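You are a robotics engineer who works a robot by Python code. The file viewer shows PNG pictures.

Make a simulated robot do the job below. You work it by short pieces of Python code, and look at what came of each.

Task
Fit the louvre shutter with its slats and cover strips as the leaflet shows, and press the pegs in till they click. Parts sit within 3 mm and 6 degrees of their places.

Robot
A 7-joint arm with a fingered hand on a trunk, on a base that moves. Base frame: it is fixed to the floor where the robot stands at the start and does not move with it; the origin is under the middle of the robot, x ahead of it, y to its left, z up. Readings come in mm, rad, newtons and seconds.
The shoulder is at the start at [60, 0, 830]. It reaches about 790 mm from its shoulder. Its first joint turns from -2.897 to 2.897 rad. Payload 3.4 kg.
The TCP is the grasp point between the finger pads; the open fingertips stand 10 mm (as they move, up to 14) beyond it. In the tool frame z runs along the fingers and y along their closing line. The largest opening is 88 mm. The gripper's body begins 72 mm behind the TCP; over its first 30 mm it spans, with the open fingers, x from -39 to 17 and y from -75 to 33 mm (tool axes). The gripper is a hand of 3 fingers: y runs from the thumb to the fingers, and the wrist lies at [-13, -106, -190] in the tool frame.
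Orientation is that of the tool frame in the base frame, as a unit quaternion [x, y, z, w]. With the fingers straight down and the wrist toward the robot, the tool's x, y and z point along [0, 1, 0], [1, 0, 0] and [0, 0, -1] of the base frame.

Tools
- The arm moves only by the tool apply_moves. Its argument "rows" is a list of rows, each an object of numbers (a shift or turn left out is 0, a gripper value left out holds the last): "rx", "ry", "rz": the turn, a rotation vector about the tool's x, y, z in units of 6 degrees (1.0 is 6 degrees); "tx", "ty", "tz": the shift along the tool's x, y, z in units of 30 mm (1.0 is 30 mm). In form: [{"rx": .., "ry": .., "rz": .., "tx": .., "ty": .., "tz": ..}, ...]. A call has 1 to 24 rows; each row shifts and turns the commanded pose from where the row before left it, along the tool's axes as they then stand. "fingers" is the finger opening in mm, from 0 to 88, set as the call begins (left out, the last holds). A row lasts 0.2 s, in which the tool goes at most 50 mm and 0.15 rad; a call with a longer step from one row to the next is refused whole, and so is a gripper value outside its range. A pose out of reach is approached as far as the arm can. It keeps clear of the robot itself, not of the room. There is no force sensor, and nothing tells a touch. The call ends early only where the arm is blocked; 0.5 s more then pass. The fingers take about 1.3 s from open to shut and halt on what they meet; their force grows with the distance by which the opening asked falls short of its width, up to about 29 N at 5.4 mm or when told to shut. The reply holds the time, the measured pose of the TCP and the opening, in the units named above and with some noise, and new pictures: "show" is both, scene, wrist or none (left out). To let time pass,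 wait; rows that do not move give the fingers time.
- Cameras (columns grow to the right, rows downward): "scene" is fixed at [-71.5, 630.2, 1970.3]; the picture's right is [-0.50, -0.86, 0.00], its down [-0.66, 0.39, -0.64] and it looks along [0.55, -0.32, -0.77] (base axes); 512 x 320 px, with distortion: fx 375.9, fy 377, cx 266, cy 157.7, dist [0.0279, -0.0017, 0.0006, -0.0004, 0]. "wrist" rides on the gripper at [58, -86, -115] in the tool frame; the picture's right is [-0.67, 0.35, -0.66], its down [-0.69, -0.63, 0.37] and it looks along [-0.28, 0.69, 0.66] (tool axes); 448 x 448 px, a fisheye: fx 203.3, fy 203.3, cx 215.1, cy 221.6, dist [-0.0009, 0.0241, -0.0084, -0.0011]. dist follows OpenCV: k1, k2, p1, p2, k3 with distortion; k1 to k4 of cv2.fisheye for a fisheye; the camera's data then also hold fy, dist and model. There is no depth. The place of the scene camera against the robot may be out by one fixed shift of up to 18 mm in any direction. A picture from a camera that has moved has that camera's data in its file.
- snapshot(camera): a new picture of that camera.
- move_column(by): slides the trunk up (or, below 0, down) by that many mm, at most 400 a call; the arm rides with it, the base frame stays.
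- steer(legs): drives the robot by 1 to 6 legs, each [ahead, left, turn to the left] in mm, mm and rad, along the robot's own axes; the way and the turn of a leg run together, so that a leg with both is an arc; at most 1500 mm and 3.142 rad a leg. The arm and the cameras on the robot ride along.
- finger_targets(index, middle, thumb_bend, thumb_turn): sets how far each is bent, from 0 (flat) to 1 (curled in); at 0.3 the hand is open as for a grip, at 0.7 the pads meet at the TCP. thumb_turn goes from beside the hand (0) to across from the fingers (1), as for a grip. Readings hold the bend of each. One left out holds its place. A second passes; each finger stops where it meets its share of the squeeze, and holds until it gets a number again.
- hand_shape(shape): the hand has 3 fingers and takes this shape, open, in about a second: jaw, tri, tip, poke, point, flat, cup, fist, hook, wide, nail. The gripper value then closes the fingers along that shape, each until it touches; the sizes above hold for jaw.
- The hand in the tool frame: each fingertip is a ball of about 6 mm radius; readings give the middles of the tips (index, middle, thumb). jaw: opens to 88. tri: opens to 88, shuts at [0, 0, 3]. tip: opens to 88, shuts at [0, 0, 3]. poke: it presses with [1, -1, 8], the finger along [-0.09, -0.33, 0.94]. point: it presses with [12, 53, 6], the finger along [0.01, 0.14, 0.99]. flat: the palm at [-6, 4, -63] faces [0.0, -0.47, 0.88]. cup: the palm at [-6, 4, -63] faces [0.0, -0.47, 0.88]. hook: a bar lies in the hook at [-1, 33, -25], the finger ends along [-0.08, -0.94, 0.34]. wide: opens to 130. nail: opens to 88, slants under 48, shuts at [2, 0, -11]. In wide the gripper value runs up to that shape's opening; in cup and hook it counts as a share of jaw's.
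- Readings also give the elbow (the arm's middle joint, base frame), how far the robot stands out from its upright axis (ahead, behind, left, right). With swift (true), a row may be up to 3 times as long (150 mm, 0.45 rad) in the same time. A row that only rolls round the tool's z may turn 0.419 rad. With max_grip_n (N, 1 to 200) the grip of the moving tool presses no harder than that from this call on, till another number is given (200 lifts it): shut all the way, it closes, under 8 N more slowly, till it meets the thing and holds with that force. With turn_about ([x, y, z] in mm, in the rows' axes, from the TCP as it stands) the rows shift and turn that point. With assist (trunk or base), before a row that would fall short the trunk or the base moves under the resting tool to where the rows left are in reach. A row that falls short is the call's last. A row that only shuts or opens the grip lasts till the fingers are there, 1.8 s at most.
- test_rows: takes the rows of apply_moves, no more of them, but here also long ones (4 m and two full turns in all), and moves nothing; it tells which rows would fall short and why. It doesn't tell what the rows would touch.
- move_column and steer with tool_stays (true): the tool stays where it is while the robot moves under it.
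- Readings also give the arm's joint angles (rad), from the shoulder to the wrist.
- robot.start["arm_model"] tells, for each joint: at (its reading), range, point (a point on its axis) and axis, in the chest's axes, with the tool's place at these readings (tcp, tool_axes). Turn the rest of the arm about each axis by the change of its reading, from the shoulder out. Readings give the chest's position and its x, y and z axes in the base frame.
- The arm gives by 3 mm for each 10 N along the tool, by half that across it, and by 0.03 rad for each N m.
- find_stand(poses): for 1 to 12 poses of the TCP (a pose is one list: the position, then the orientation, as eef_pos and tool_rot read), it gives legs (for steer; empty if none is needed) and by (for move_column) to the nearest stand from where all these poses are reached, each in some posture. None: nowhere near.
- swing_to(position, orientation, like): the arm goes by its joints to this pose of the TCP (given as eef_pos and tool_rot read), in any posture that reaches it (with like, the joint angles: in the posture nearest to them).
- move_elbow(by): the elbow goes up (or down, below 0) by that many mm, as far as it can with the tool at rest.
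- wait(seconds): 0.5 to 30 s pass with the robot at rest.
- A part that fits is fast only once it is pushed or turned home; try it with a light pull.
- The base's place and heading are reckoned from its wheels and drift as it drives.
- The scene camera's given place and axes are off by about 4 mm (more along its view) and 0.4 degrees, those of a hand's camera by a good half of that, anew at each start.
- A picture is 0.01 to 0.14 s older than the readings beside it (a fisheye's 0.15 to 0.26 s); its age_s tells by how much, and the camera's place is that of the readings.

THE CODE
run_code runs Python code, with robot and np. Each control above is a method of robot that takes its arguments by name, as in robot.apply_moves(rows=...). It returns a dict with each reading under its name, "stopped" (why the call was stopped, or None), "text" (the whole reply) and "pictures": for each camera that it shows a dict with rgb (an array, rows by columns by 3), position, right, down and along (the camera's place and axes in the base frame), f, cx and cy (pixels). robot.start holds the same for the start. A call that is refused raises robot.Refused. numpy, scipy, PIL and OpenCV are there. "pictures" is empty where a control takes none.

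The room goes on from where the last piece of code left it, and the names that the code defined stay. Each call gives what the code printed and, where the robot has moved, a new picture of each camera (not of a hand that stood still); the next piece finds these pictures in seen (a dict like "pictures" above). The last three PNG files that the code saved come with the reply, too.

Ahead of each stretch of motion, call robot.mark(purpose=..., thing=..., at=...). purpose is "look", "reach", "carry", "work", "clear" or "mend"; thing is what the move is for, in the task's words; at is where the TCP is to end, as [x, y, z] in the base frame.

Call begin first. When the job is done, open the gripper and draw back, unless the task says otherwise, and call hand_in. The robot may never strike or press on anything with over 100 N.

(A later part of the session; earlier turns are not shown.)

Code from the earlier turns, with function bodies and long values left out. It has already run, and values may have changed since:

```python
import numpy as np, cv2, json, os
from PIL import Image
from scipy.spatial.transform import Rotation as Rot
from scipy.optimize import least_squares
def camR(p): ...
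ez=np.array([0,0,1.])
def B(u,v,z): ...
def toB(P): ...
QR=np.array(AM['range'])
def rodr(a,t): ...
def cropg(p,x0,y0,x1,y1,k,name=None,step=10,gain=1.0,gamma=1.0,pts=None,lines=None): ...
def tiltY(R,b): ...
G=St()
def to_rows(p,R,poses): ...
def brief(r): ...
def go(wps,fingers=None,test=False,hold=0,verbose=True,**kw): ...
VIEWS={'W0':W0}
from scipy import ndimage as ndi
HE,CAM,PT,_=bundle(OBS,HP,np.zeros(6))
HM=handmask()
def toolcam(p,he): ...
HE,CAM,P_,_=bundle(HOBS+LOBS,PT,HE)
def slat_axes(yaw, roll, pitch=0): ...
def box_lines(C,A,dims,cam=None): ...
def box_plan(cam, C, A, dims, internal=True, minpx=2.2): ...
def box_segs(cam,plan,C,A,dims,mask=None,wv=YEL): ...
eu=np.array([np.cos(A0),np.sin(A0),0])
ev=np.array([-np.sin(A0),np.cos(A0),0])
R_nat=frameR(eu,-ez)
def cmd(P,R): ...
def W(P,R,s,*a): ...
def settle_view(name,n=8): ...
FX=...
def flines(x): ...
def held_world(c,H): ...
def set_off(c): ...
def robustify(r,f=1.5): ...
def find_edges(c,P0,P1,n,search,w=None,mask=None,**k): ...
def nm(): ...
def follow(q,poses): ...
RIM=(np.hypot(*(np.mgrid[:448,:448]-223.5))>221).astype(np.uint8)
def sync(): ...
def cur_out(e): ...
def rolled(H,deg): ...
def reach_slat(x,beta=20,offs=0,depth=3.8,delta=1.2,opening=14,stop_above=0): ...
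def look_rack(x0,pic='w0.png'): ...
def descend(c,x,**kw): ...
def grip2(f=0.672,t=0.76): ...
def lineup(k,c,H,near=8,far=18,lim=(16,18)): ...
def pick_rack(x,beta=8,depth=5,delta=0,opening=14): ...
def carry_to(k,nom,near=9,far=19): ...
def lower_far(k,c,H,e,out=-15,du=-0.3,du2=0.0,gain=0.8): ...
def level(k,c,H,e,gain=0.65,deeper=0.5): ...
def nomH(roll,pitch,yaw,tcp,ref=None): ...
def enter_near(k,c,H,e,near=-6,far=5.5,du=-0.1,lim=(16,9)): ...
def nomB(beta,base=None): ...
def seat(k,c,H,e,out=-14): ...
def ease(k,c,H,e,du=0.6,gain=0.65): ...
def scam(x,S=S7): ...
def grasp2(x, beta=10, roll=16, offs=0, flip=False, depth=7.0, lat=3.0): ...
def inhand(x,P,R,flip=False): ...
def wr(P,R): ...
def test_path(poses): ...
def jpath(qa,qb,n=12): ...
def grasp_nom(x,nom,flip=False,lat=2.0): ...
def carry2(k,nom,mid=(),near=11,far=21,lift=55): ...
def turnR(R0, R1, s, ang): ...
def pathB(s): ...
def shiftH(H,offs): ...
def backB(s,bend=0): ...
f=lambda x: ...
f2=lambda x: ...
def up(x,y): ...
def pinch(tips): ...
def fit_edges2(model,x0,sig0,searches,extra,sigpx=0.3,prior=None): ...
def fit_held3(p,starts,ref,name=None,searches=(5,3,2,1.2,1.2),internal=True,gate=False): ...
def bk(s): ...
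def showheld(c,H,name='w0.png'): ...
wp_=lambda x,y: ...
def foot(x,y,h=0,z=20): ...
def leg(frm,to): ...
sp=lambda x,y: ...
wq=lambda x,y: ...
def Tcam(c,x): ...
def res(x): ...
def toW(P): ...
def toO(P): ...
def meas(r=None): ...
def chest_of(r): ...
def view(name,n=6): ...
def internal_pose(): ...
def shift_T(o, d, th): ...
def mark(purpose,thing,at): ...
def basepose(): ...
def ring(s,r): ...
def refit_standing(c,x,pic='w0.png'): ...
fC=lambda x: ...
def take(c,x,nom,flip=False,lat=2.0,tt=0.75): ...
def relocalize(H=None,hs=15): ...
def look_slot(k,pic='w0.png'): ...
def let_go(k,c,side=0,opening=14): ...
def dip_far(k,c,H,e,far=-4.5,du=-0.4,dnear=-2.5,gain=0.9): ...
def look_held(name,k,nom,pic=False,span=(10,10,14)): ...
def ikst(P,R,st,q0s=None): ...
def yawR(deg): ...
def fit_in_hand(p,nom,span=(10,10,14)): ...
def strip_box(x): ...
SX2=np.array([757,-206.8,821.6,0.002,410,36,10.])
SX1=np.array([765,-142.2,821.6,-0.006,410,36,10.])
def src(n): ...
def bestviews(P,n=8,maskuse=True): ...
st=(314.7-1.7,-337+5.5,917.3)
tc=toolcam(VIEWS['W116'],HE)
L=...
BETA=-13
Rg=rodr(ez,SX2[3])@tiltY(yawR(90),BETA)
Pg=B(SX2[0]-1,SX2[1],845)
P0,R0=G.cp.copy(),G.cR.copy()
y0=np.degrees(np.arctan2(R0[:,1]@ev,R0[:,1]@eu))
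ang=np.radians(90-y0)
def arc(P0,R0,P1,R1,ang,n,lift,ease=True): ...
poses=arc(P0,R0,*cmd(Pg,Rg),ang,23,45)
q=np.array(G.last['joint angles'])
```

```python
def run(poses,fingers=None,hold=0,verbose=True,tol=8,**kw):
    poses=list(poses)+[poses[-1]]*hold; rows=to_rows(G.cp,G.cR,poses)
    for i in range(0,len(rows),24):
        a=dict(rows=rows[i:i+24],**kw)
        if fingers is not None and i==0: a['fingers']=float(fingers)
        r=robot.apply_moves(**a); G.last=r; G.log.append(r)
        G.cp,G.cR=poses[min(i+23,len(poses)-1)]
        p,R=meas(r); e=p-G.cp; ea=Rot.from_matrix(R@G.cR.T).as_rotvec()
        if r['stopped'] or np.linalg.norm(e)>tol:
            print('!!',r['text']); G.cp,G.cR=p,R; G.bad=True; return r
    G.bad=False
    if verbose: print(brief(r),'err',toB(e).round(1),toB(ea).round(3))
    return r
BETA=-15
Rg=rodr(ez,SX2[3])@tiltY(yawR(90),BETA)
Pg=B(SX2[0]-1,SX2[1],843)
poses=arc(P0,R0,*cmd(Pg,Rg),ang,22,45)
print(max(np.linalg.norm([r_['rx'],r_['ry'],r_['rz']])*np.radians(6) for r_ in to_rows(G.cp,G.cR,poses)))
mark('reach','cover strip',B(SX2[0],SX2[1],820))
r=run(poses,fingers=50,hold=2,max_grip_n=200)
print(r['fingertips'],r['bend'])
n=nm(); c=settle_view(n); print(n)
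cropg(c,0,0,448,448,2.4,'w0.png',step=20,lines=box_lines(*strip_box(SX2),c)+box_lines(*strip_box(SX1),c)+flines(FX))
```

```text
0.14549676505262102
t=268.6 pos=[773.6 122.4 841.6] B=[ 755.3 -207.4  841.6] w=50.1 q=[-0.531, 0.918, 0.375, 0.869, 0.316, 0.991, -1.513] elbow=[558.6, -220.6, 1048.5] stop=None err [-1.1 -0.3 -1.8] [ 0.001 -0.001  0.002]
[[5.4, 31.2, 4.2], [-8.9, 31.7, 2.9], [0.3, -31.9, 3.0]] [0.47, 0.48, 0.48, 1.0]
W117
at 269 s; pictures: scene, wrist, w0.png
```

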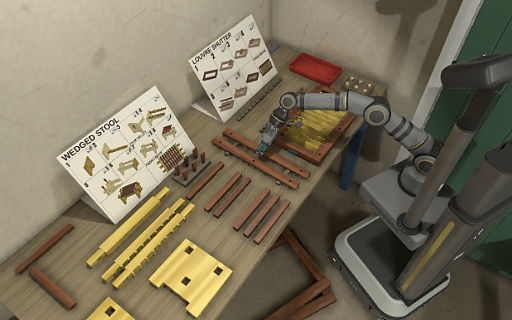

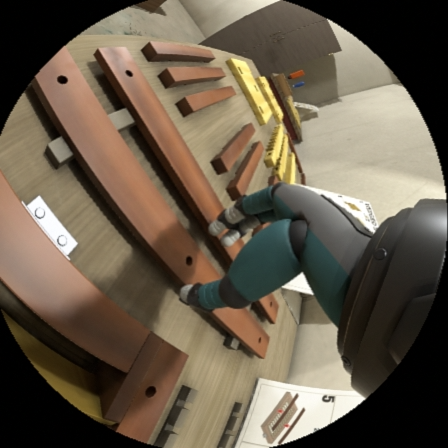

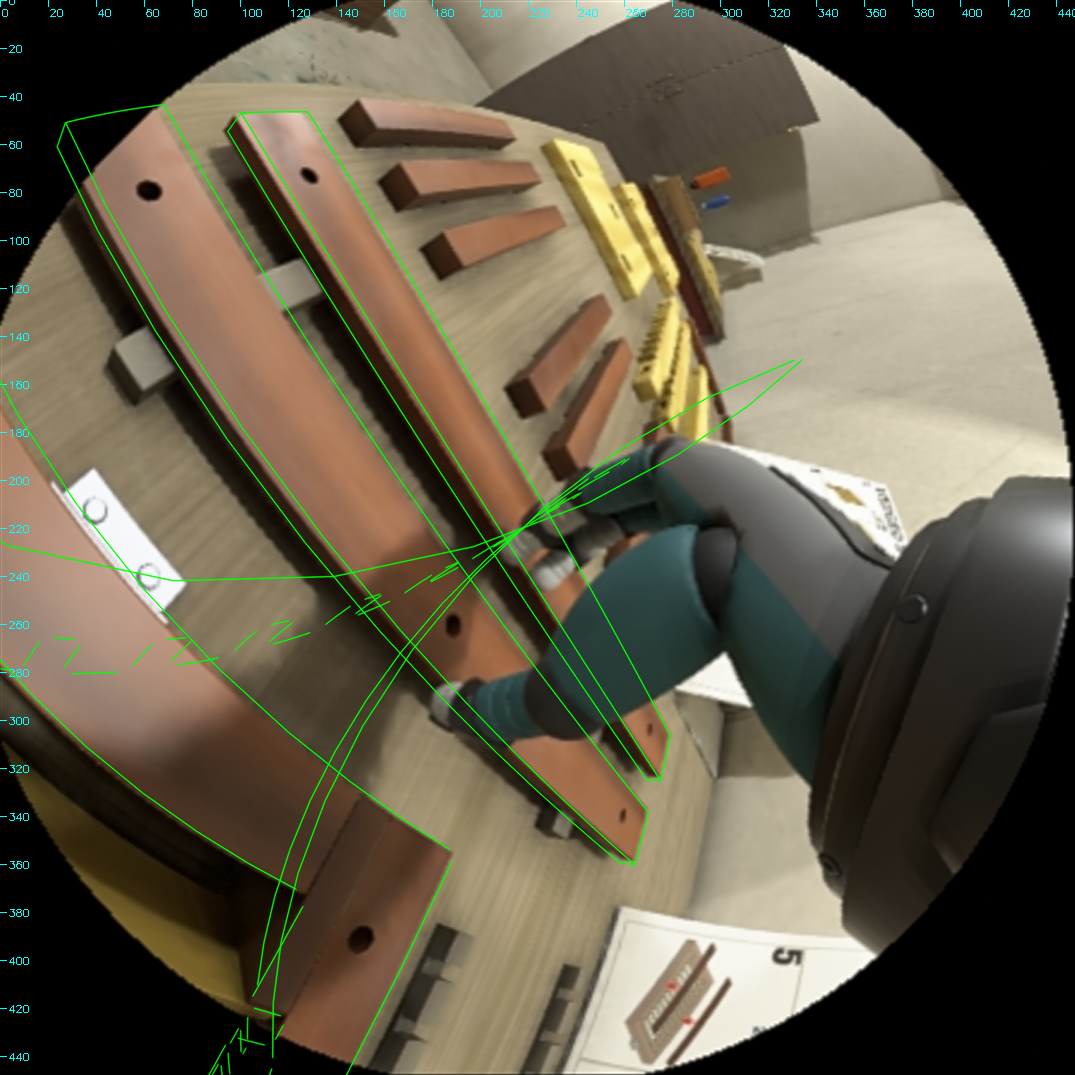

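```python
def proj(p,P):
    P=np.atleast_2d(np.asarray(P,float)); X=(P-p['position'])@camR(p); d=p['dist']
    if p['model']=='fisheye':
        r=np.hypot(X[:,0],X[:,1]); th=np.arctan2(r,X[:,2]); t=np.minimum(th,1.35)
        td=t*(1+d[0]*t**2+d[1]*t**4+d[2]*t**6+d[3]*t**8)+(th-t); s=td/np.maximum(r,1e-9)
        return np.stack([p['cx']+p['f']*X[:,0]*s,p['cy']+p['fy']*X[:,1]*s],1)
    x=X[:,0]/X[:,2]; y=X[:,1]/X[:,2]; r2=x*x+y*y; k=1+d[0]*r2+d[1]*r2*r2+d[4]*r2**3
    xd=x*k+2*d[2]*x*y+d[3]*(r2+2*x*x); yd=y*k+d[2]*(r2+2*y*y)+2*d[3]*x*y
    return np.stack([p['cx']+p['f']*xd,p['cy']+p['fy']*yd],1)
def holec(c,P,mask=None,search=4,rad=4.1,minc=0.3):
    # centroid of a dark round hole in a level face
    t=np.linspace(0,2*np.pi,24,endpoint=False); D=np.cos(t)[:,None]*eu+np.sin(t)[:,None]*ev
    uv=proj(c,P)[0]; Hh,Ww=c['rgb'].shape[:2]
    if not(8<uv[0]<Ww-8 and 8<uv[1]<Hh-8): return None
    ring0=proj(c,P+rad*D)-uv; g=c['rgb'][...,0].astype(float); rr=np.linalg.norm(ring0,axis=1)
    k=ndi.gaussian_filter(g,max(0.6,rr.min()*0.6)); R=int(search+1); x0,y0=np.round(uv).astype(int)
    Y,X=np.mgrid[max(0,y0-R):min(Hh,y0+R+1),max(0,x0-R):min(Ww,x0+R+1)]; ok=np.hypot(X-uv[0],Y-uv[1])<=search+0.5
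    i=np.where(ok,k[Y,X],1e9).argmin(); uv=np.array([X.flat[i],Y.flat[i]],float)
    Cv=np.cov(ring0.T,bias=True)*2; w_,V=np.linalg.eigh(Cv); ax=np.sqrt(w_)
    for _ in range(5):
        R=int(ax.max()+6); x0,y0=np.round(uv).astype(int); Y,X=np.mgrid[max(0,y0-R):min(Hh,y0+R+1),max(0,x0-R):min(Ww,x0+R+1)]
        d=np.stack([X-uv[0],Y-uv[1]],-1)@V; e1=np.hypot(d[...,0]/(ax[0]+1.7),d[...,1]/(ax[1]+1.7)); e2=np.hypot(d[...,0]/(ax[0]+3.0),d[...,1]/(ax[1]+3.0))
        rg=(e1>1)&(e2<=1); ins=e1<=1
        if mask is not None and mask[Y,X][ins].mean()>0.1: return None
        M=np.c_[np.ones(rg.sum()),X[rg]-uv[0],Y[rg]-uv[1]]; b=least_squares(lambda b:M@b-g[Y,X][rg],[np.median(g[Y,X][rg]),0,0],loss='cauchy',f_scale=3).x
        bg=b[0]+b[1]*(X-uv[0])+b[2]*(Y-uv[1]); con=np.clip(1-g[Y,X]/np.maximum(bg,1),0,None)*ins
        if con.max()<minc: return None
        w=np.clip(con/con.max()-0.1,0,0.7); uv=np.array([(w*X).sum(),(w*Y).sum()])/w.sum()
    return uv
SD=np.array([410.,36.,10.])
def sax(yaw,roll=0,pitch=0): return slat_axes(yaw,roll,pitch)
def sbox(top,A,d=None):
    d=SD if d is None else d; return top-A[:,2]*d[2]/2,A,d
def sholes(top,A): return np.array([top+A[:,0]*a for a in(-170,0,170)])
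def fit_strip(c,top,A,mask,sig=(3,3,2,0.02,0.02,0.02),searches=(3,2,1.2,1.2),verbose=True,hs=5,dims=False,internal=True,ew=0.35):
    x=np.zeros(9); sg=np.array(list(sig)+([2,1,1] if dims else [1e-3]*3))
    def st(x): return top+A@x[:3],A@Rot.from_rotvec(x[3:6]).as_matrix(),SD+x[6:9]
    def hob(x,se):
        o=[(i,holec(c,P,mask,search=se)) for i,P in enumerate(sholes(*st(x)[:2]))]; return [(i,u) for i,u in o if u is not None]
    ho=hob(x,hs)
    def hr(x): return (proj(c,sholes(*st(x)[:2])[[i for i,_ in ho]])-[u for _,u in ho]).ravel() if ho else np.zeros(0)
    x=least_squares(lambda x:np.r_[hr(x)/0.3,x/sg],x,x_scale=sg).x
    for se in searches:
        bx=sbox(*st(x)); pl=[(i,max(1,n//2),g) for i,n,g in box_plan(c,*bx,internal=internal)]; segs=box_segs(c,pl,*bx,wv=None); ho=hob(x,2.5)
        F=[(i,find_edges(s[0],s[1],s[2],s[3],se,None,mask)) for i,s in enumerate(segs)]
        F=[(i,np.array([f[0] for f in Fi]),np.array([f[1] for f in Fi]),np.array([f[2] for f in Fi])) for i,Fi in F if len(Fi)]
        def raw(x):
            segs=box_segs(c,pl,*sbox(*st(x)),wv=None); return [((proj(c,segs[i][1]+s[:,None]*(segs[i][2]-segs[i][1]))-uv)*nr).sum(1) for i,s,uv,nr in F]
        sol=least_squares(lambda x:np.r_[robustify(np.concatenate(raw(x))/ew,1.0),robustify(hr(x)/0.08,4),x/sg],x,x_scale=sg); x=sol.x
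    sd=np.sqrt(np.diag(np.linalg.inv(sol.jac.T@sol.jac))); T,A2,d=st(x)
    if verbose:
        print('strip top',toB(T).round(2),'long',toB(A2[:,0]).round(4),'roll %.3f'%A2[2,1],'dims',d.round(2),'sd',sd[:6].round(3))
        print('  holes',[i for i,_ in ho],hr(x).round(2),'edges',[(pl[i][0],len(r),round(float(np.median(r)),2),round(float(np.median(abs(r))),2)) for (i,*_),r in zip(F,raw(x))])
    return T,A2
HM50=HM.copy()
cv2.fillPoly(HM50,[np.array([(175,283),(195,279),(222,278),(240,305),(215,316),(178,306)])],1)
cv2.fillPoly(HM50,[np.array([(204,222),(222,208),(250,190),(270,182),(270,230),(235,250),(218,249),(205,236)])],1)
# the thumb is no longer where it stood at 14 mm
HM50b=HM50.copy(); cv2.fillPoly(HM50b,[np.array([(175,245),(200,238),(214,252),(222,262),(220,276),(175,278)])],0)
HM50=HM50b|RIM
VIEWS['W117']['mask']=HM50
c0=CAM['W117']
T,A=fit_strip(c0,B(*SX2[:3]),sax(SX2[3]),HM50,sig=(3,3,2,0.003,0.003,0.02),dims=True)
T1,A1=fit_strip(c0,B(*SX1[:3]),sax(SX1[3]),HM50,sig=(3,3,2,0.003,0.003,0.02),dims=True)
im=cropg(c0,0,0,448,448,2.4,None,step=20,lines=box_lines(*sbox(T,A),c0)+box_lines(*sbox(T1,A1),c0),pts=np.vstack([sholes(T,A),sholes(T1,A1)]))
m=cv2.resize(HM50,im.shape[:2][::-1],interpolation=0); im[m>0]=(im[m>0]*0.7).astype(np.uint8); Image.fromarray(im).save('w0.png')
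```

```text
strip top [ 755.51 -207.04  820.58] long [0.9999 0.0126 0.0022] roll -0.000 dims [409.84  36.06   8.78] sd [0.366 0.356 0.461 0.003 0.002 0.001]
  holes [1, 2] [-0.13  0.1   0.   -0.01] edges [(0, 38, 0.0, 0.1), (1, 45, -0.0, 0.1), (3, 46, -0.1, 0.15), (7, 3, 0.0, 0.0), (10, 1, -0.1, 0.1)]
strip top [ 763.24 -142.05  820.21] long [1.     0.0019 0.0026] roll 0.000 dims [409.68  36.26   8.77] sd [0.348 0.265 0.201 0.003 0.002 0.002]
  holes [0, 2] [-0.    0.01 -0.13  0.08] edges [(0, 31, 0.0, 0.11), (1, 34, -0.05, 0.1), (3, 27, -0.01, 0.09), (5, 4, 0.04, 0.15), (7, 3, -0.09, 0.09), (8, 1, -0.42, 0.42), (10, 1, 0.0, 0.0)]
at 269 s; pictures: w0.png
```

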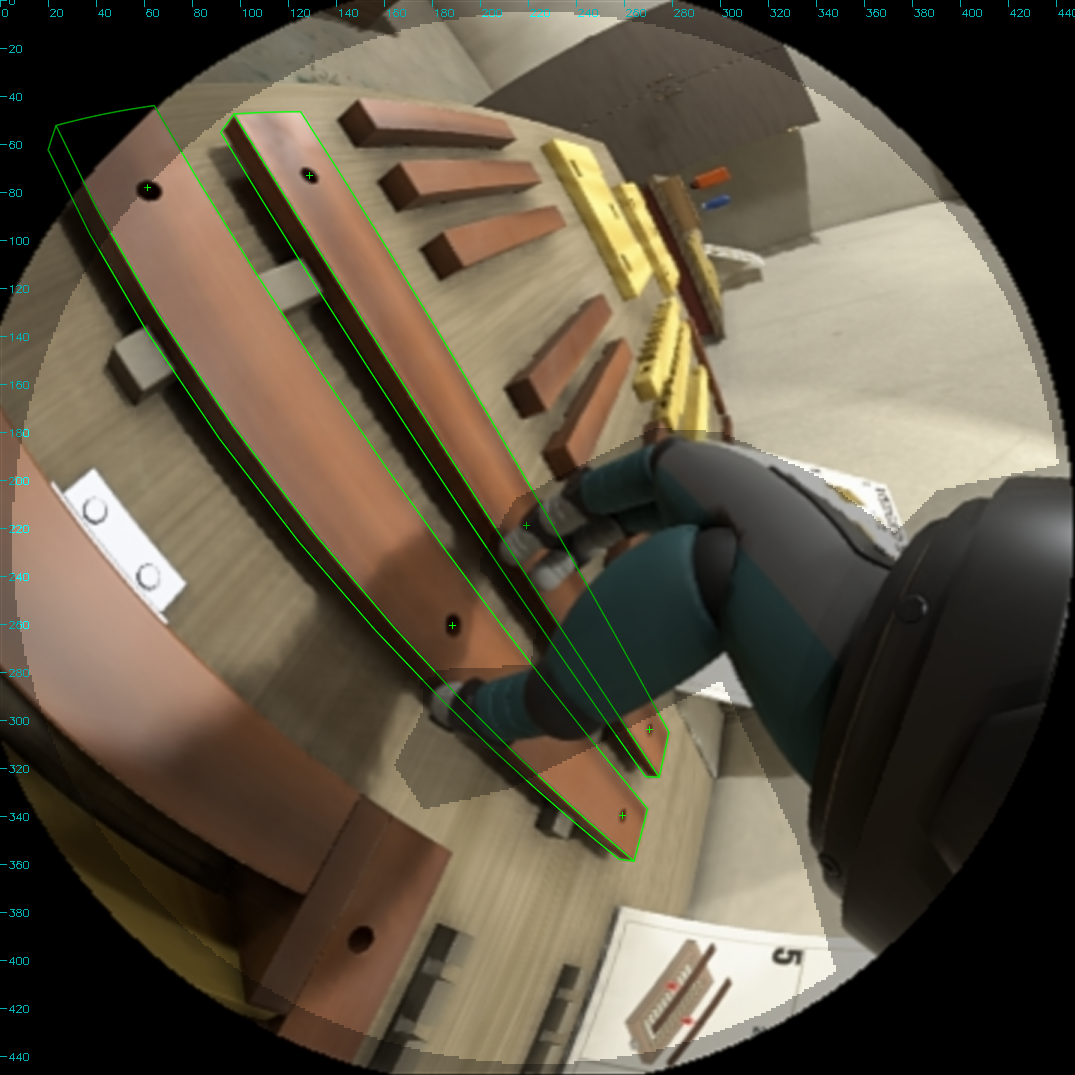

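```python
Tp=np.array([r['fingertips'] for r in G.log if 'fingertips' in r and r.get('shape')=='jaw']); w=np.array([r['width'] for r in G.log if 'fingertips' in r and r.get('shape')=='jaw'])
for lo,hi in((0,8),(10,16),(16,25),(25,45),(45,60),(60,90)):
    k=(w>=lo)&(w<hi)
    if k.sum(): print(lo,hi,k.sum(),Tp[k].mean(0).round(2).tolist(),Tp[k].std(0).mean().round(2))
Y,X=np.mgrid[:448,:448]; g=VIEWS['W117']['rgb'].sum(2)>12; rr=np.hypot(X-223.5,Y-223.5); print(rr[~g].min(),np.hypot(X-215.1,Y-221.6)[~g].min(),np.hypot(X-215.1,Y-221.6)[RIM>0].min(),rr[RIM>0].min())
print(QR)
```

```text
0 8 22 [[4.24, 5.53, 3.02], [-9.43, 5.15, 3.13], [-0.45, -7.46, 2.41]] 1.16
10 16 36 [[5.02, 12.86, 3.46], [-9.23, 13.02, 3.63], [-0.08, -13.55, 2.45]] 0.51
25 45 5 [[5.2, 18.9, 3.0], [-8.9, 19.3, 2.5], [0.4, -19.74, 2.8]] 0.01
45 60 1 [[5.4, 31.2, 4.2], [-8.9, 31.7, 2.9], [0.3, -31.9, 3.0]] 0.0
60 90 4 [[5.0, 48.7, 1.3], [-9.1, 50.3, 2.4], [-0.3, -49.6, 1.0]] 0.0
33.59315406448165 41.42909605579152 212.41555969372865 221.02601656818592
[[-2.86234  2.86234]
 [-1.46608  2.05949]
 [-2.56563  2.56563]
 [ 0.03491  2.56563]
 [-2.86234  2.86234]
 [-2.00713  2.00713]
 [-3.00197  3.00197]]
at 269 s; pictures: none, as the robot has not moved
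```

```python
RIM2=(np.hypot(X-223.5,Y-223.5)>224.5).astype(np.uint8)
HM50=HM50b.copy(); HM50[np.hypot(X-223.5,Y-223.5)>220]=0; HM50[(np.hypot(X-223.5,Y-223.5)>220)&(X>330)&(Y>180)]=1; HM50|=RIM2
SD=np.array([410.,36.,9.])
T,A=fit_strip(c0,T,A,HM50,sig=(3,3,2,0.003,0.003,0.02))
def strip_grasp(T,A,beta,offs,dz=0.3):
    yaw=np.arctan2(A[:,0]@ev,A[:,0]@eu); R=rodr(ez,yaw)@tiltY(yawR(90),beta)
    tipc=np.array([-1.0,0,3.1])
    return T-A[:,0]*offs+ez*(dz-3.1)-R@tipc,R
Pg,Rg=strip_grasp(T,A,-5,21,dz=0.1)
print(toB(Pg),ikst(Pg,Rg,st))
set_off(c0); print(toB(G.off))
G.off=G.off*np.array([1,1,0.6])
wps=[W(Pg+ez*9,Rg,6,0.05),W(Pg,Rg,4)]
go(wps,test=True)
r=go(wps,hold=3)
n=nm(); c=settle_view(n); print(n)
T,A=fit_strip(c,T,A,HM50,sig=(3,3,2,0.005,0.005,0.02))
Pn,Rn=strip_grasp(T,A,-5,21,dz=0.1); print('want-have',toB(Pn-c['tp2']).round(2),toB(Rot.from_matrix(Rn@c['tR2'].T).as_rotvec()).round(4))
print('tips in strip',((c['tp2']+np.array(r['fingertips'])@c['tR2'].T-T)@A).round(1))
cropg(c,0,0,448,448,2.4,'w0.png',step=20,lines=box_lines(*sbox(T,A),c),pts=sholes(T,A))
```

```text
strip top [ 756.04 -206.58  819.94] long [0.9999 0.0112 0.0045] roll 0.005 dims [410.  36.   9.] sd [0.074 0.048 0.062 0.002 0.001 0.   ]
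  holes [0, 1, 2] [ 0.01 -0.05 -0.12  0.17  0.   -0.02] edges [(0, 40, 0.0, 0.1), (1, 46, -0.1, 0.1), (3, 47, 0.1, 0.2), (7, 3, 0.1, 0.1), (10, 1, -0.1, 0.1)]
[ 733.77842719 -206.83086027  819.84952232] ((array([-0.30155976,  1.19732385,  1.12837046,  0.78300333, -0.45852157,  1.1642219 , -1.16362927]), np.float64(0.748093325833795)), np.float64(554.3820615162017))
[-1.31417628 -0.24142901 -2.05638434]
7 every row is in reach
fingertips at the last pose, as now bent (base frame): [[732.0, 131.0, 816.0], [745.0, 137.0, 819.0], [763.0, 76.0, 818.0]]
t=270.6 pos=[754.2 114.6 819.1] B=[ 734.4 -206.6  819.1] w=50.1 q=[-0.557, 1.023, 0.361, 0.738, 0.318, 1.164, -1.412] elbow=[564.6, -210.6, 1025.5] stop=None err [-0.7  0.  -2. ] [-0.     0.003 -0.002]
W118
strip top [ 756.38 -207.21  820.67] long [ 1.     -0.0008  0.001 ] roll 0.007 dims [410.  36.   9.] sd [0.24  0.094 0.121 0.003 0.001 0.001]
  holes [0, 2] [ 0.   -0.   -0.04  0.03] edges [(0, 51, 0.1, 0.1), (1, 55, -0.0, 0.1), (3, 42, 0.0, 0.11), (5, 2, 0.26, 0.45), (7, 3, 0.0, 0.0), (10, 1, -0.1, 0.1)]
want-have [-0.56 -0.3   1.54] [ 0.0002 -0.0048 -0.008 ]
tips in strip [[-27.   31.4  -6.4]
 [-12.9  32.   -3.9]
 [-21.5 -31.6  -4.3]]
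at 271 s; pictures: scene, wrist, w0.png
```

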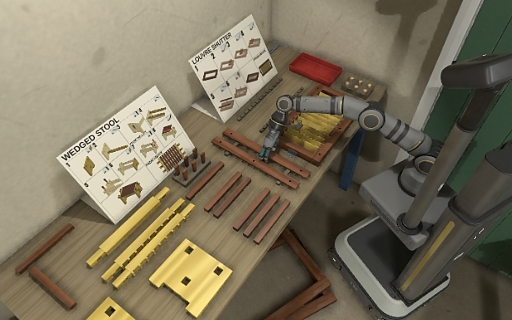

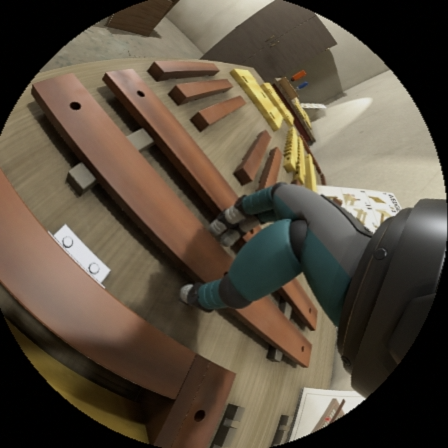

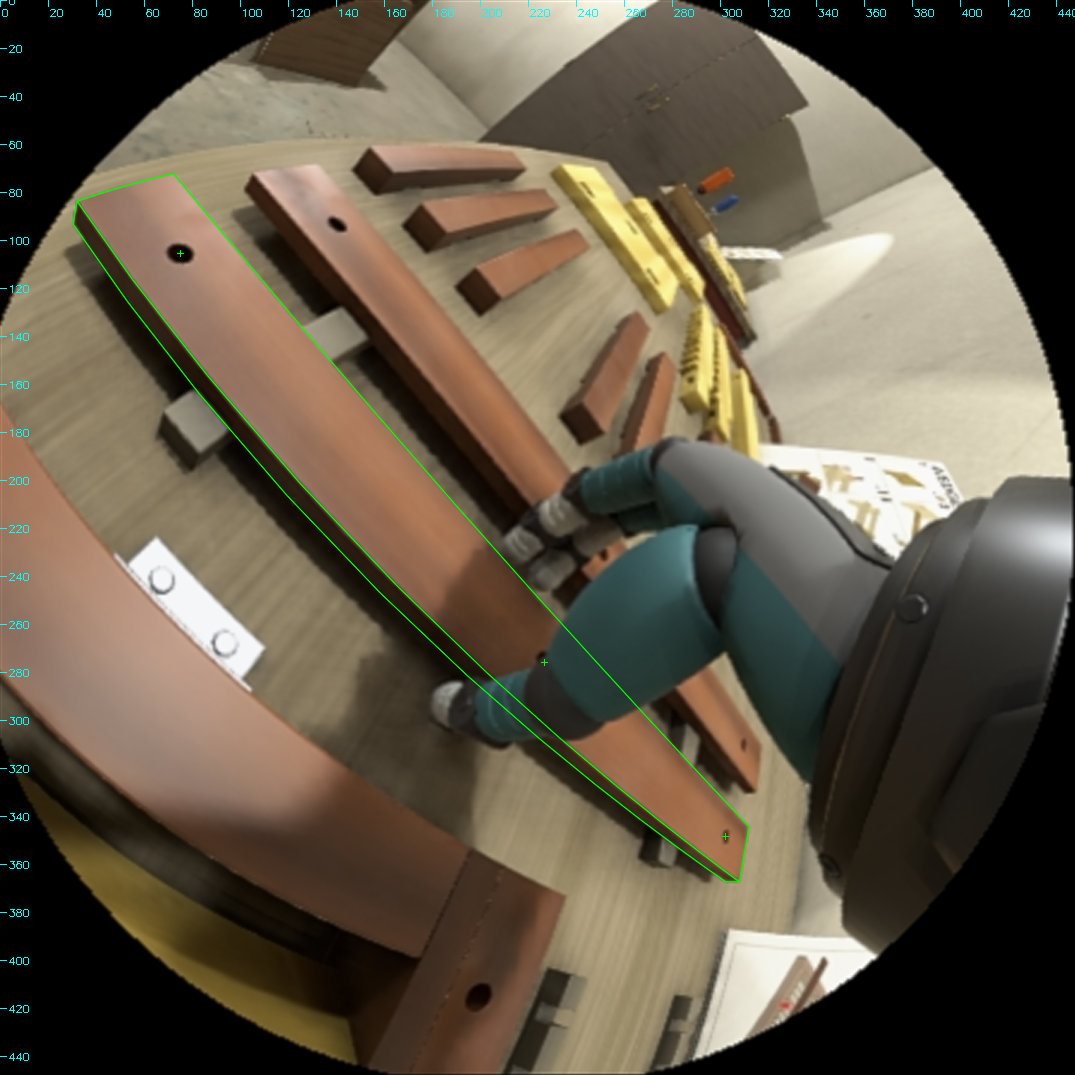

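```python
r=run([(G.cp,G.cR)],fingers=30.5,hold=3)
print(r['fingertips'],r['bend'])
HM36=HM50.copy()
cv2.fillPoly(HM36,[np.array([(180,272),(198,268),(224,262),(224,285),(180,296)])],1); cv2.fillPoly(HM36,[np.array([(200,228),(212,220),(235,250),(222,256),(202,245)])],1)
n=nm(); c=settle_view(n); print(n)
T2,A2=fit_strip(c,T,A,HM36,sig=(3,3,2,0.02,0.01,0.03))
print('tips in strip',((c['tp2']+np.array(r['fingertips'])@c['tR2'].T-T2)@A2).round(1))
cropg(c,0,0,448,448,2.4,'w0.png',step=20,lines=box_lines(*sbox(T2,A2),c),pts=sholes(T2,A2))
cropg(c,160,190,280,320,8,'w1.png')
```

```text
t=272.8 pos=[753.7 114.7 819.1] B=[ 734.  -206.3  819.1] w=32.3 q=[-0.557, 1.021, 0.361, 0.744, 0.318, 1.162, -1.412] elbow=[565.1, -212.0, 1027.7] stop=None err [-1.1  0.3 -2. ] [-0.     0.003 -0.002]
[[5.5, 20.1, 4.0], [-8.4, 20.8, 3.1], [0.2, -24.6, 1.5]] [0.57, 0.56, 0.55, 1.0]
W119
strip top [ 756.   -207.75  820.37] long [0.9999 0.0114 0.0019] roll 0.013 dims [410.  36.   9.] sd [0.258 0.095 0.133 0.004 0.001 0.001]
  holes [0, 2] [ 0.01 -0.   -0.05  0.08] edges [(0, 50, -0.01, 0.1), (1, 54, 0.0, 0.0), (3, 45, 0.0, 0.2), (5, 3, -0.28, 0.28), (7, 3, 0.01, 0.1), (10, 1, -0.2, 0.2)]
tips in strip [[-26.8  21.4  -6. ]
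 [-13.   22.1  -4. ]
 [-21.9 -23.3  -2.5]]
at 273 s; pictures: scene, wrist, w0.png, w1.png
```

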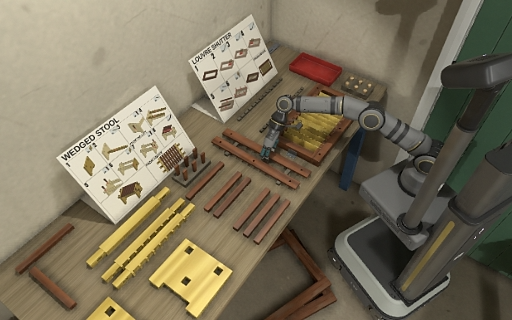

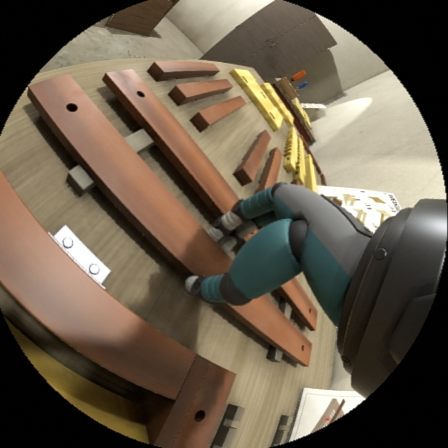

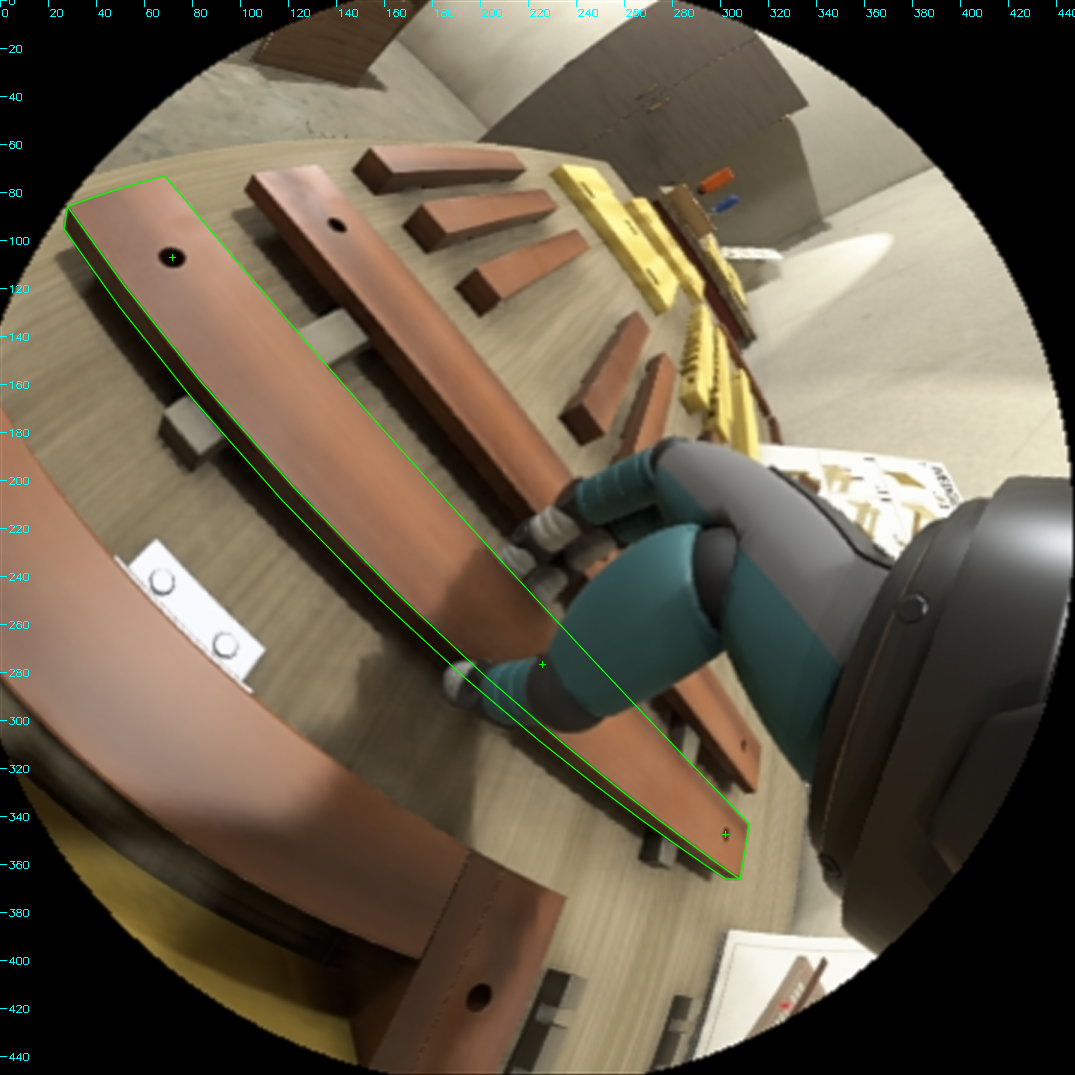

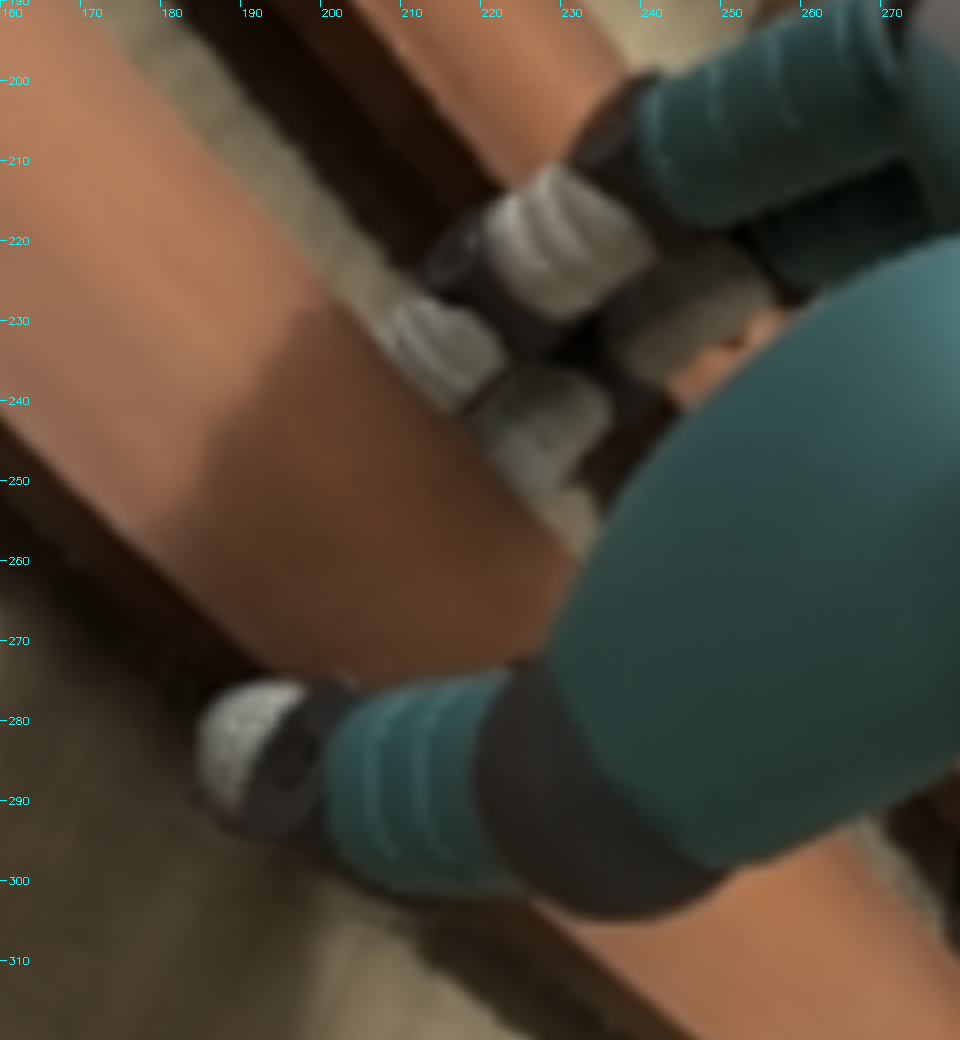

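```python
def in_tool(c,T,A): return c['tR2'].T@(T-c['tp2']),c['tR2'].T@A
def angs(A): return np.array([np.arctan2(A[:,0]@ev,A[:,0]@eu),A[2,0],A[2,1]])
HS=in_tool(c,T2,A2); HS0=HS
mark('carry','cover strip',PT['NM']+B(0,21,9))
r=go([(G.cp+B(-1,0,8),G.cR,4),(G.cp+B(-22,-12,42),G.cR,10)],hold=3)
n=nm(); c=settle_view(n); print(n,r['fingertips'])
def look_strip(c,HS,mask=None,**k):
    T,A=held_world(c,HS); T,A=fit_strip(c,T,A,HM36 if mask is None else mask,**{**dict(sig=(3,3,3,0.05,0.05,0.05),hs=8),**k}); H2=in_tool(c,T,A)
    print('in-hand change',(HS[1].T@(H2[0]-HS[0])).round(2),Rot.from_matrix(HS[1].T@H2[1]).as_rotvec().round(4)); return H2
HS=look_strip(c,HS)
T,A=held_world(c,HS)
cropg(c,0,0,448,448,2.4,'w0.png',step=20,lines=box_lines(*sbox(T,A),c),pts=sholes(T,A))
```

```text
t=275.6 pos=[740.2  95.6 862.2] B=[ 713.8 -218.1  862.2] w=30.7 q=[-0.499, 0.846, 0.384, 0.918, 0.339, 1.164, -1.405] elbow=[550.4, -228.7, 1068.4] stop=None err [ 0.7  0.5 -0.9] [-0.     0.003 -0.002]
W120 [[5.5, 20.1, 4.0], [-8.4, 20.8, 3.1], [1.3, -24.5, 3.3]]
strip top [ 729.31 -217.78  861.4 ] long [ 0.9995  0.0128 -0.0272] roll 0.019 dims [410.  36.   9.] sd [0.855 0.412 0.559 0.013 0.004 0.003]
  holes [0] [ 0.01 -0.01] edges [(0, 6, -0.12, 0.3), (1, 9, 0.04, 0.47), (3, 14, 0.03, 0.07), (7, 1, 0.12, 0.12)]
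in-hand change [-5.39  2.09 -1.44] [0.0047 0.0287 0.0002]
at 276 s; pictures: scene, wrist, w0.png
```

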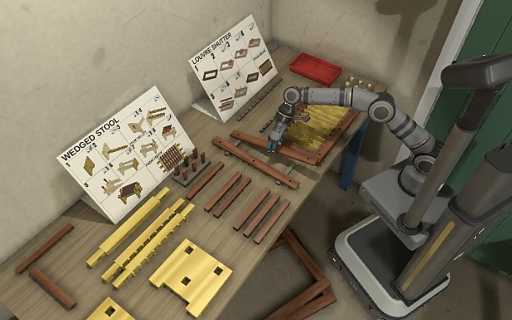

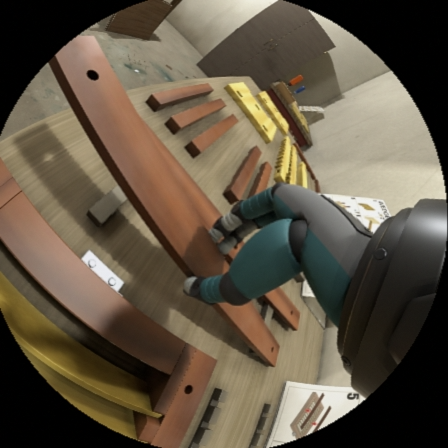

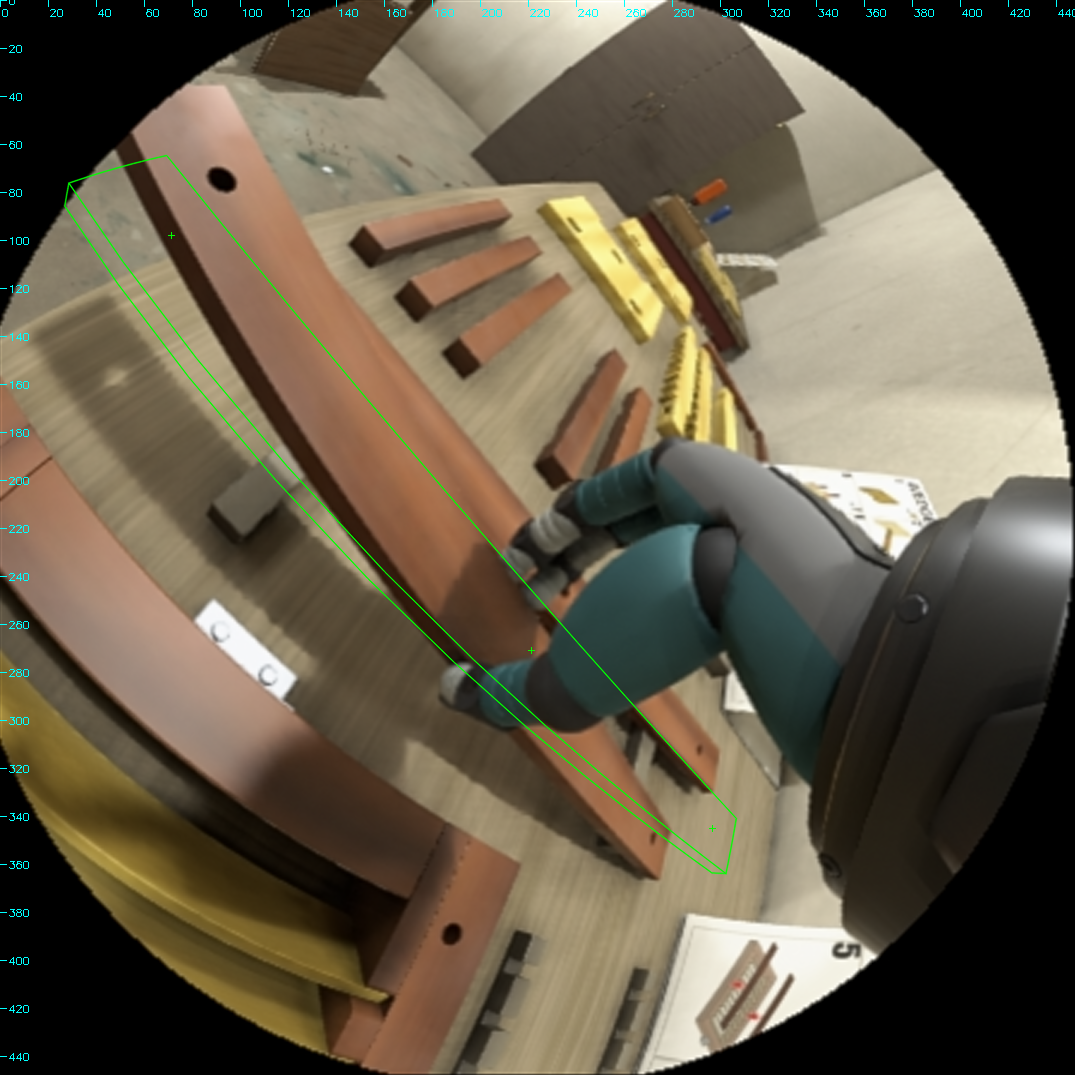

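```python
T,A=held_world(c,HS0); piv=T-A[:,0]*22
Ar=A@rodr(np.array([0,1.,0]),0.24); Tr=piv+Ar[:,0]*22
Tr,Ar=fit_strip(c,Tr,Ar,HM36,sig=(3,3,3,0.05,0.05,0.05),hs=12)
Tr,Ar=fit_strip(c,Tr,Ar,HM36,sig=(3,3,3,0.05,0.05,0.05),hs=4)
print('tips in strip',((c['tp2']+np.array(r['fingertips'])@c['tR2'].T-Tr)@Ar).round(1))
print('ends bottom',toB(Tr+Ar[:,0]*205-Ar[:,2]*9).round(1),toB(Tr-Ar[:,0]*205-Ar[:,2]*9).round(1),'at support',toB(Tr+Ar[:,0]*140-Ar[:,2]*9).round(1))
cropg(c,0,0,448,448,2.4,'w0.png',step=20,lines=box_lines(*sbox(Tr,Ar),c),pts=sholes(Tr,Ar))
cropg(c,160,190,280,320,8,'w1.png',gain=1.4)
print(r['text'])
```

```text
strip top [ 734.42 -220.28  856.37] long [ 0.9764 -0.0076 -0.2161] roll -0.012 dims [410.  36.   9.] sd [0.205 0.126 0.143 0.004 0.001 0.001]
  holes [0, 2] [ 0.04 -0.02 -0.03 -0.03] edges [(0, 42, 0.09, 0.1), (1, 50, 0.0, 0.1), (3, 34, -0.11, 0.3), (7, 3, 0.21, 0.21), (10, 1, -0.1, 0.1)]
strip top [ 734.42 -220.28  856.38] long [ 0.9763 -0.0076 -0.2161] roll -0.012 dims [410.  36.   9.] sd [0.21  0.124 0.137 0.004 0.001 0.001]
  holes [0, 2] [ 0.04 -0.01 -0.03 -0.03] edges [(0, 42, 0.1, 0.11), (1, 50, -0.0, 0.1), (3, 34, -0.09, 0.29), (7, 3, 0.19, 0.19), (10, 1, -0.1, 0.1)]
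tips in strip [[-26.4  21.5  -4.8]
 [-13.4  22.3   0.2]
 [-21.9 -23.1  -3.4]]
ends bottom [ 932.6 -221.9  803.3] [ 532.3 -218.8  891.9] at support [ 869.2 -221.4  817.3]
t: 275.6
eef_pos: [734.3, 86.3, 862.2]
tool_rot: [-0.214, 0.976, 0.009, 0.04]
width: 30.7
shape: jaw
bend: [0.57, 0.57, 0.55, 1.0]
fingertips: [[5.5, 20.1, 4.0], [-8.4, 20.8, 3.1], [1.3, -24.5, 3.3]]
joint angles: [-0.499, 0.846, 0.384, 0.918, 0.339, 1.164, -1.405]
elbow: [550.4, -228.7, 1068.4]
joints allow a turn about the tool's z of: [2.793, -0.175]
trunk travel left (down, up): [-391.0, 199.0]
robot x, y, heading: [309.9, -348.6, 0.001]
stands out: [521.0, 277.0, 485.0, 270.0]
chest position: [308.5, -342.8, 917.6]
chest axes: [[1.0, -0.0031, 0.0], [0.0031, 1.0, -0.0012], [0.0, 0.0012, 1.0]]
at 276 s; pictures: w0.png, w1.png
```

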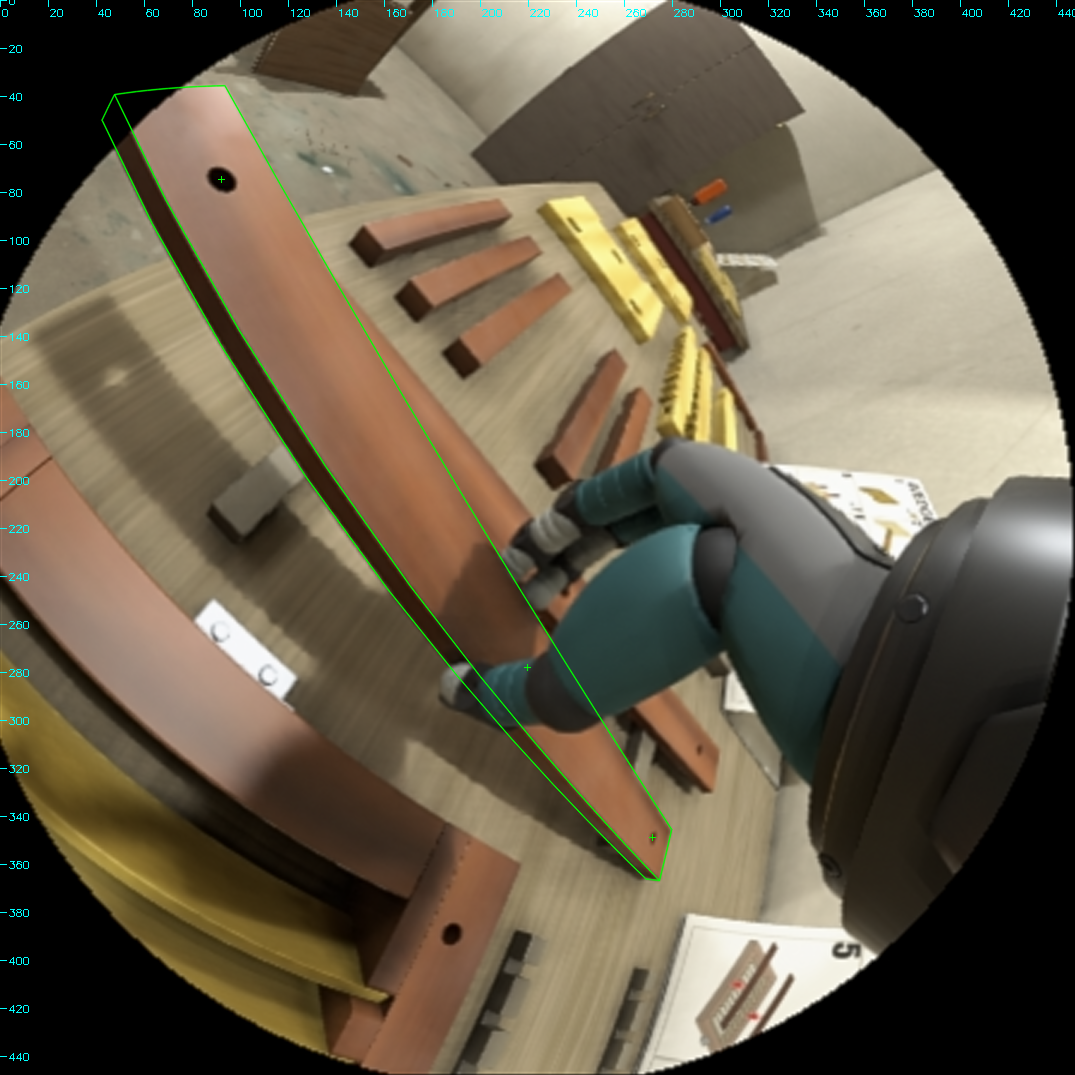

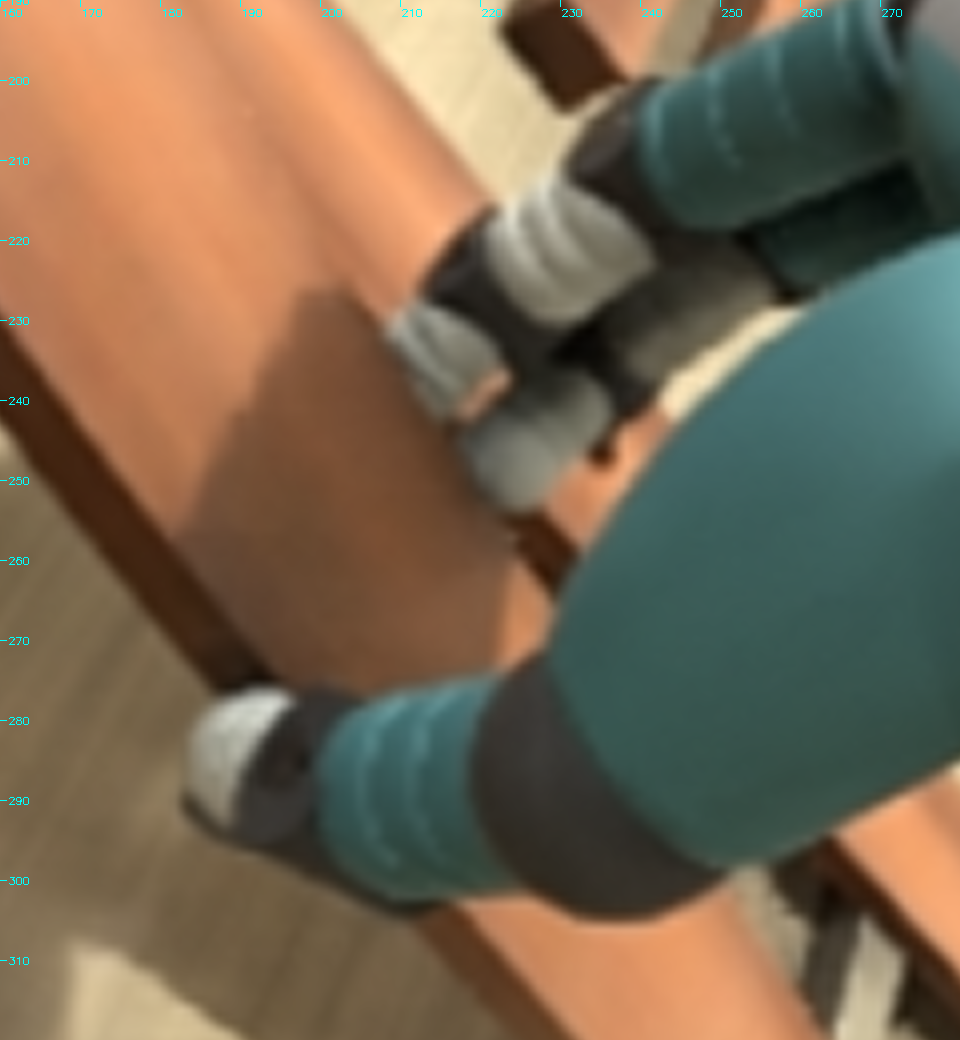

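```python
mark('mend','cover strip',B(708,-217,820))
P1=G.cp.copy(); Pd=B(toB(P1)[0]-6,toB(P1)[1]+1.5,821.6)
r=go([(Pd+ez*8,G.cR,7),(Pd,G.cR,4)],hold=3)
n=nm(); c=settle_view(n); print(n,r['fingertips'])
T,A=held_world(c,HS0); T,A=fit_strip(c,T,A,HM36,sig=(3,3,3,0.05,0.05,0.05),hs=10)
print('tips in strip',((c['tp2']+np.array(r['fingertips'])@c['tR2'].T-T)@A).round(1))
cropg(c,0,0,448,448,2.4,'w0.png',step=20,lines=box_lines(*sbox(T,A),c),pts=sholes(T,A))
```

```text
t=278.2 pos=[732.5  94.1 822.3] B=[ 706.2 -216.3  822.3] w=29.7 q=[-0.476, 0.848, 0.4, 1.056, 0.351, 1.042, -1.464] elbow=[555.4, -235.4, 1066.8] stop=None err [-0.9  0.8  0.7] [-0.     0.003 -0.002]
W121 [[5.5, 20.1, 4.0], [-8.4, 20.8, 3.1], [0.1, -24.8, 3.6]]
strip top [ 728.8  -217.72  821.36] long [ 0.9998  0.021  -0.0001] roll -0.001 dims [410.  36.   9.] sd [0.248 0.093 0.131 0.004 0.001 0.001]
  holes [0, 2] [ 0.    0.01 -0.09  0.12] edges [(0, 46, -0.0, 0.1), (1, 53, -0.0, 0.0), (3, 43, -0.1, 0.2), (5, 3, -0.09, 0.09), (7, 3, -0.09, 0.09), (10, 1, -0.1, 0.1)]
tips in strip [[-27.3  21.9  -4.7]
 [-13.5  22.4  -2.7]
 [-22.5 -23.   -4. ]]
at 278 s; pictures: scene, wrist, w0.png
```

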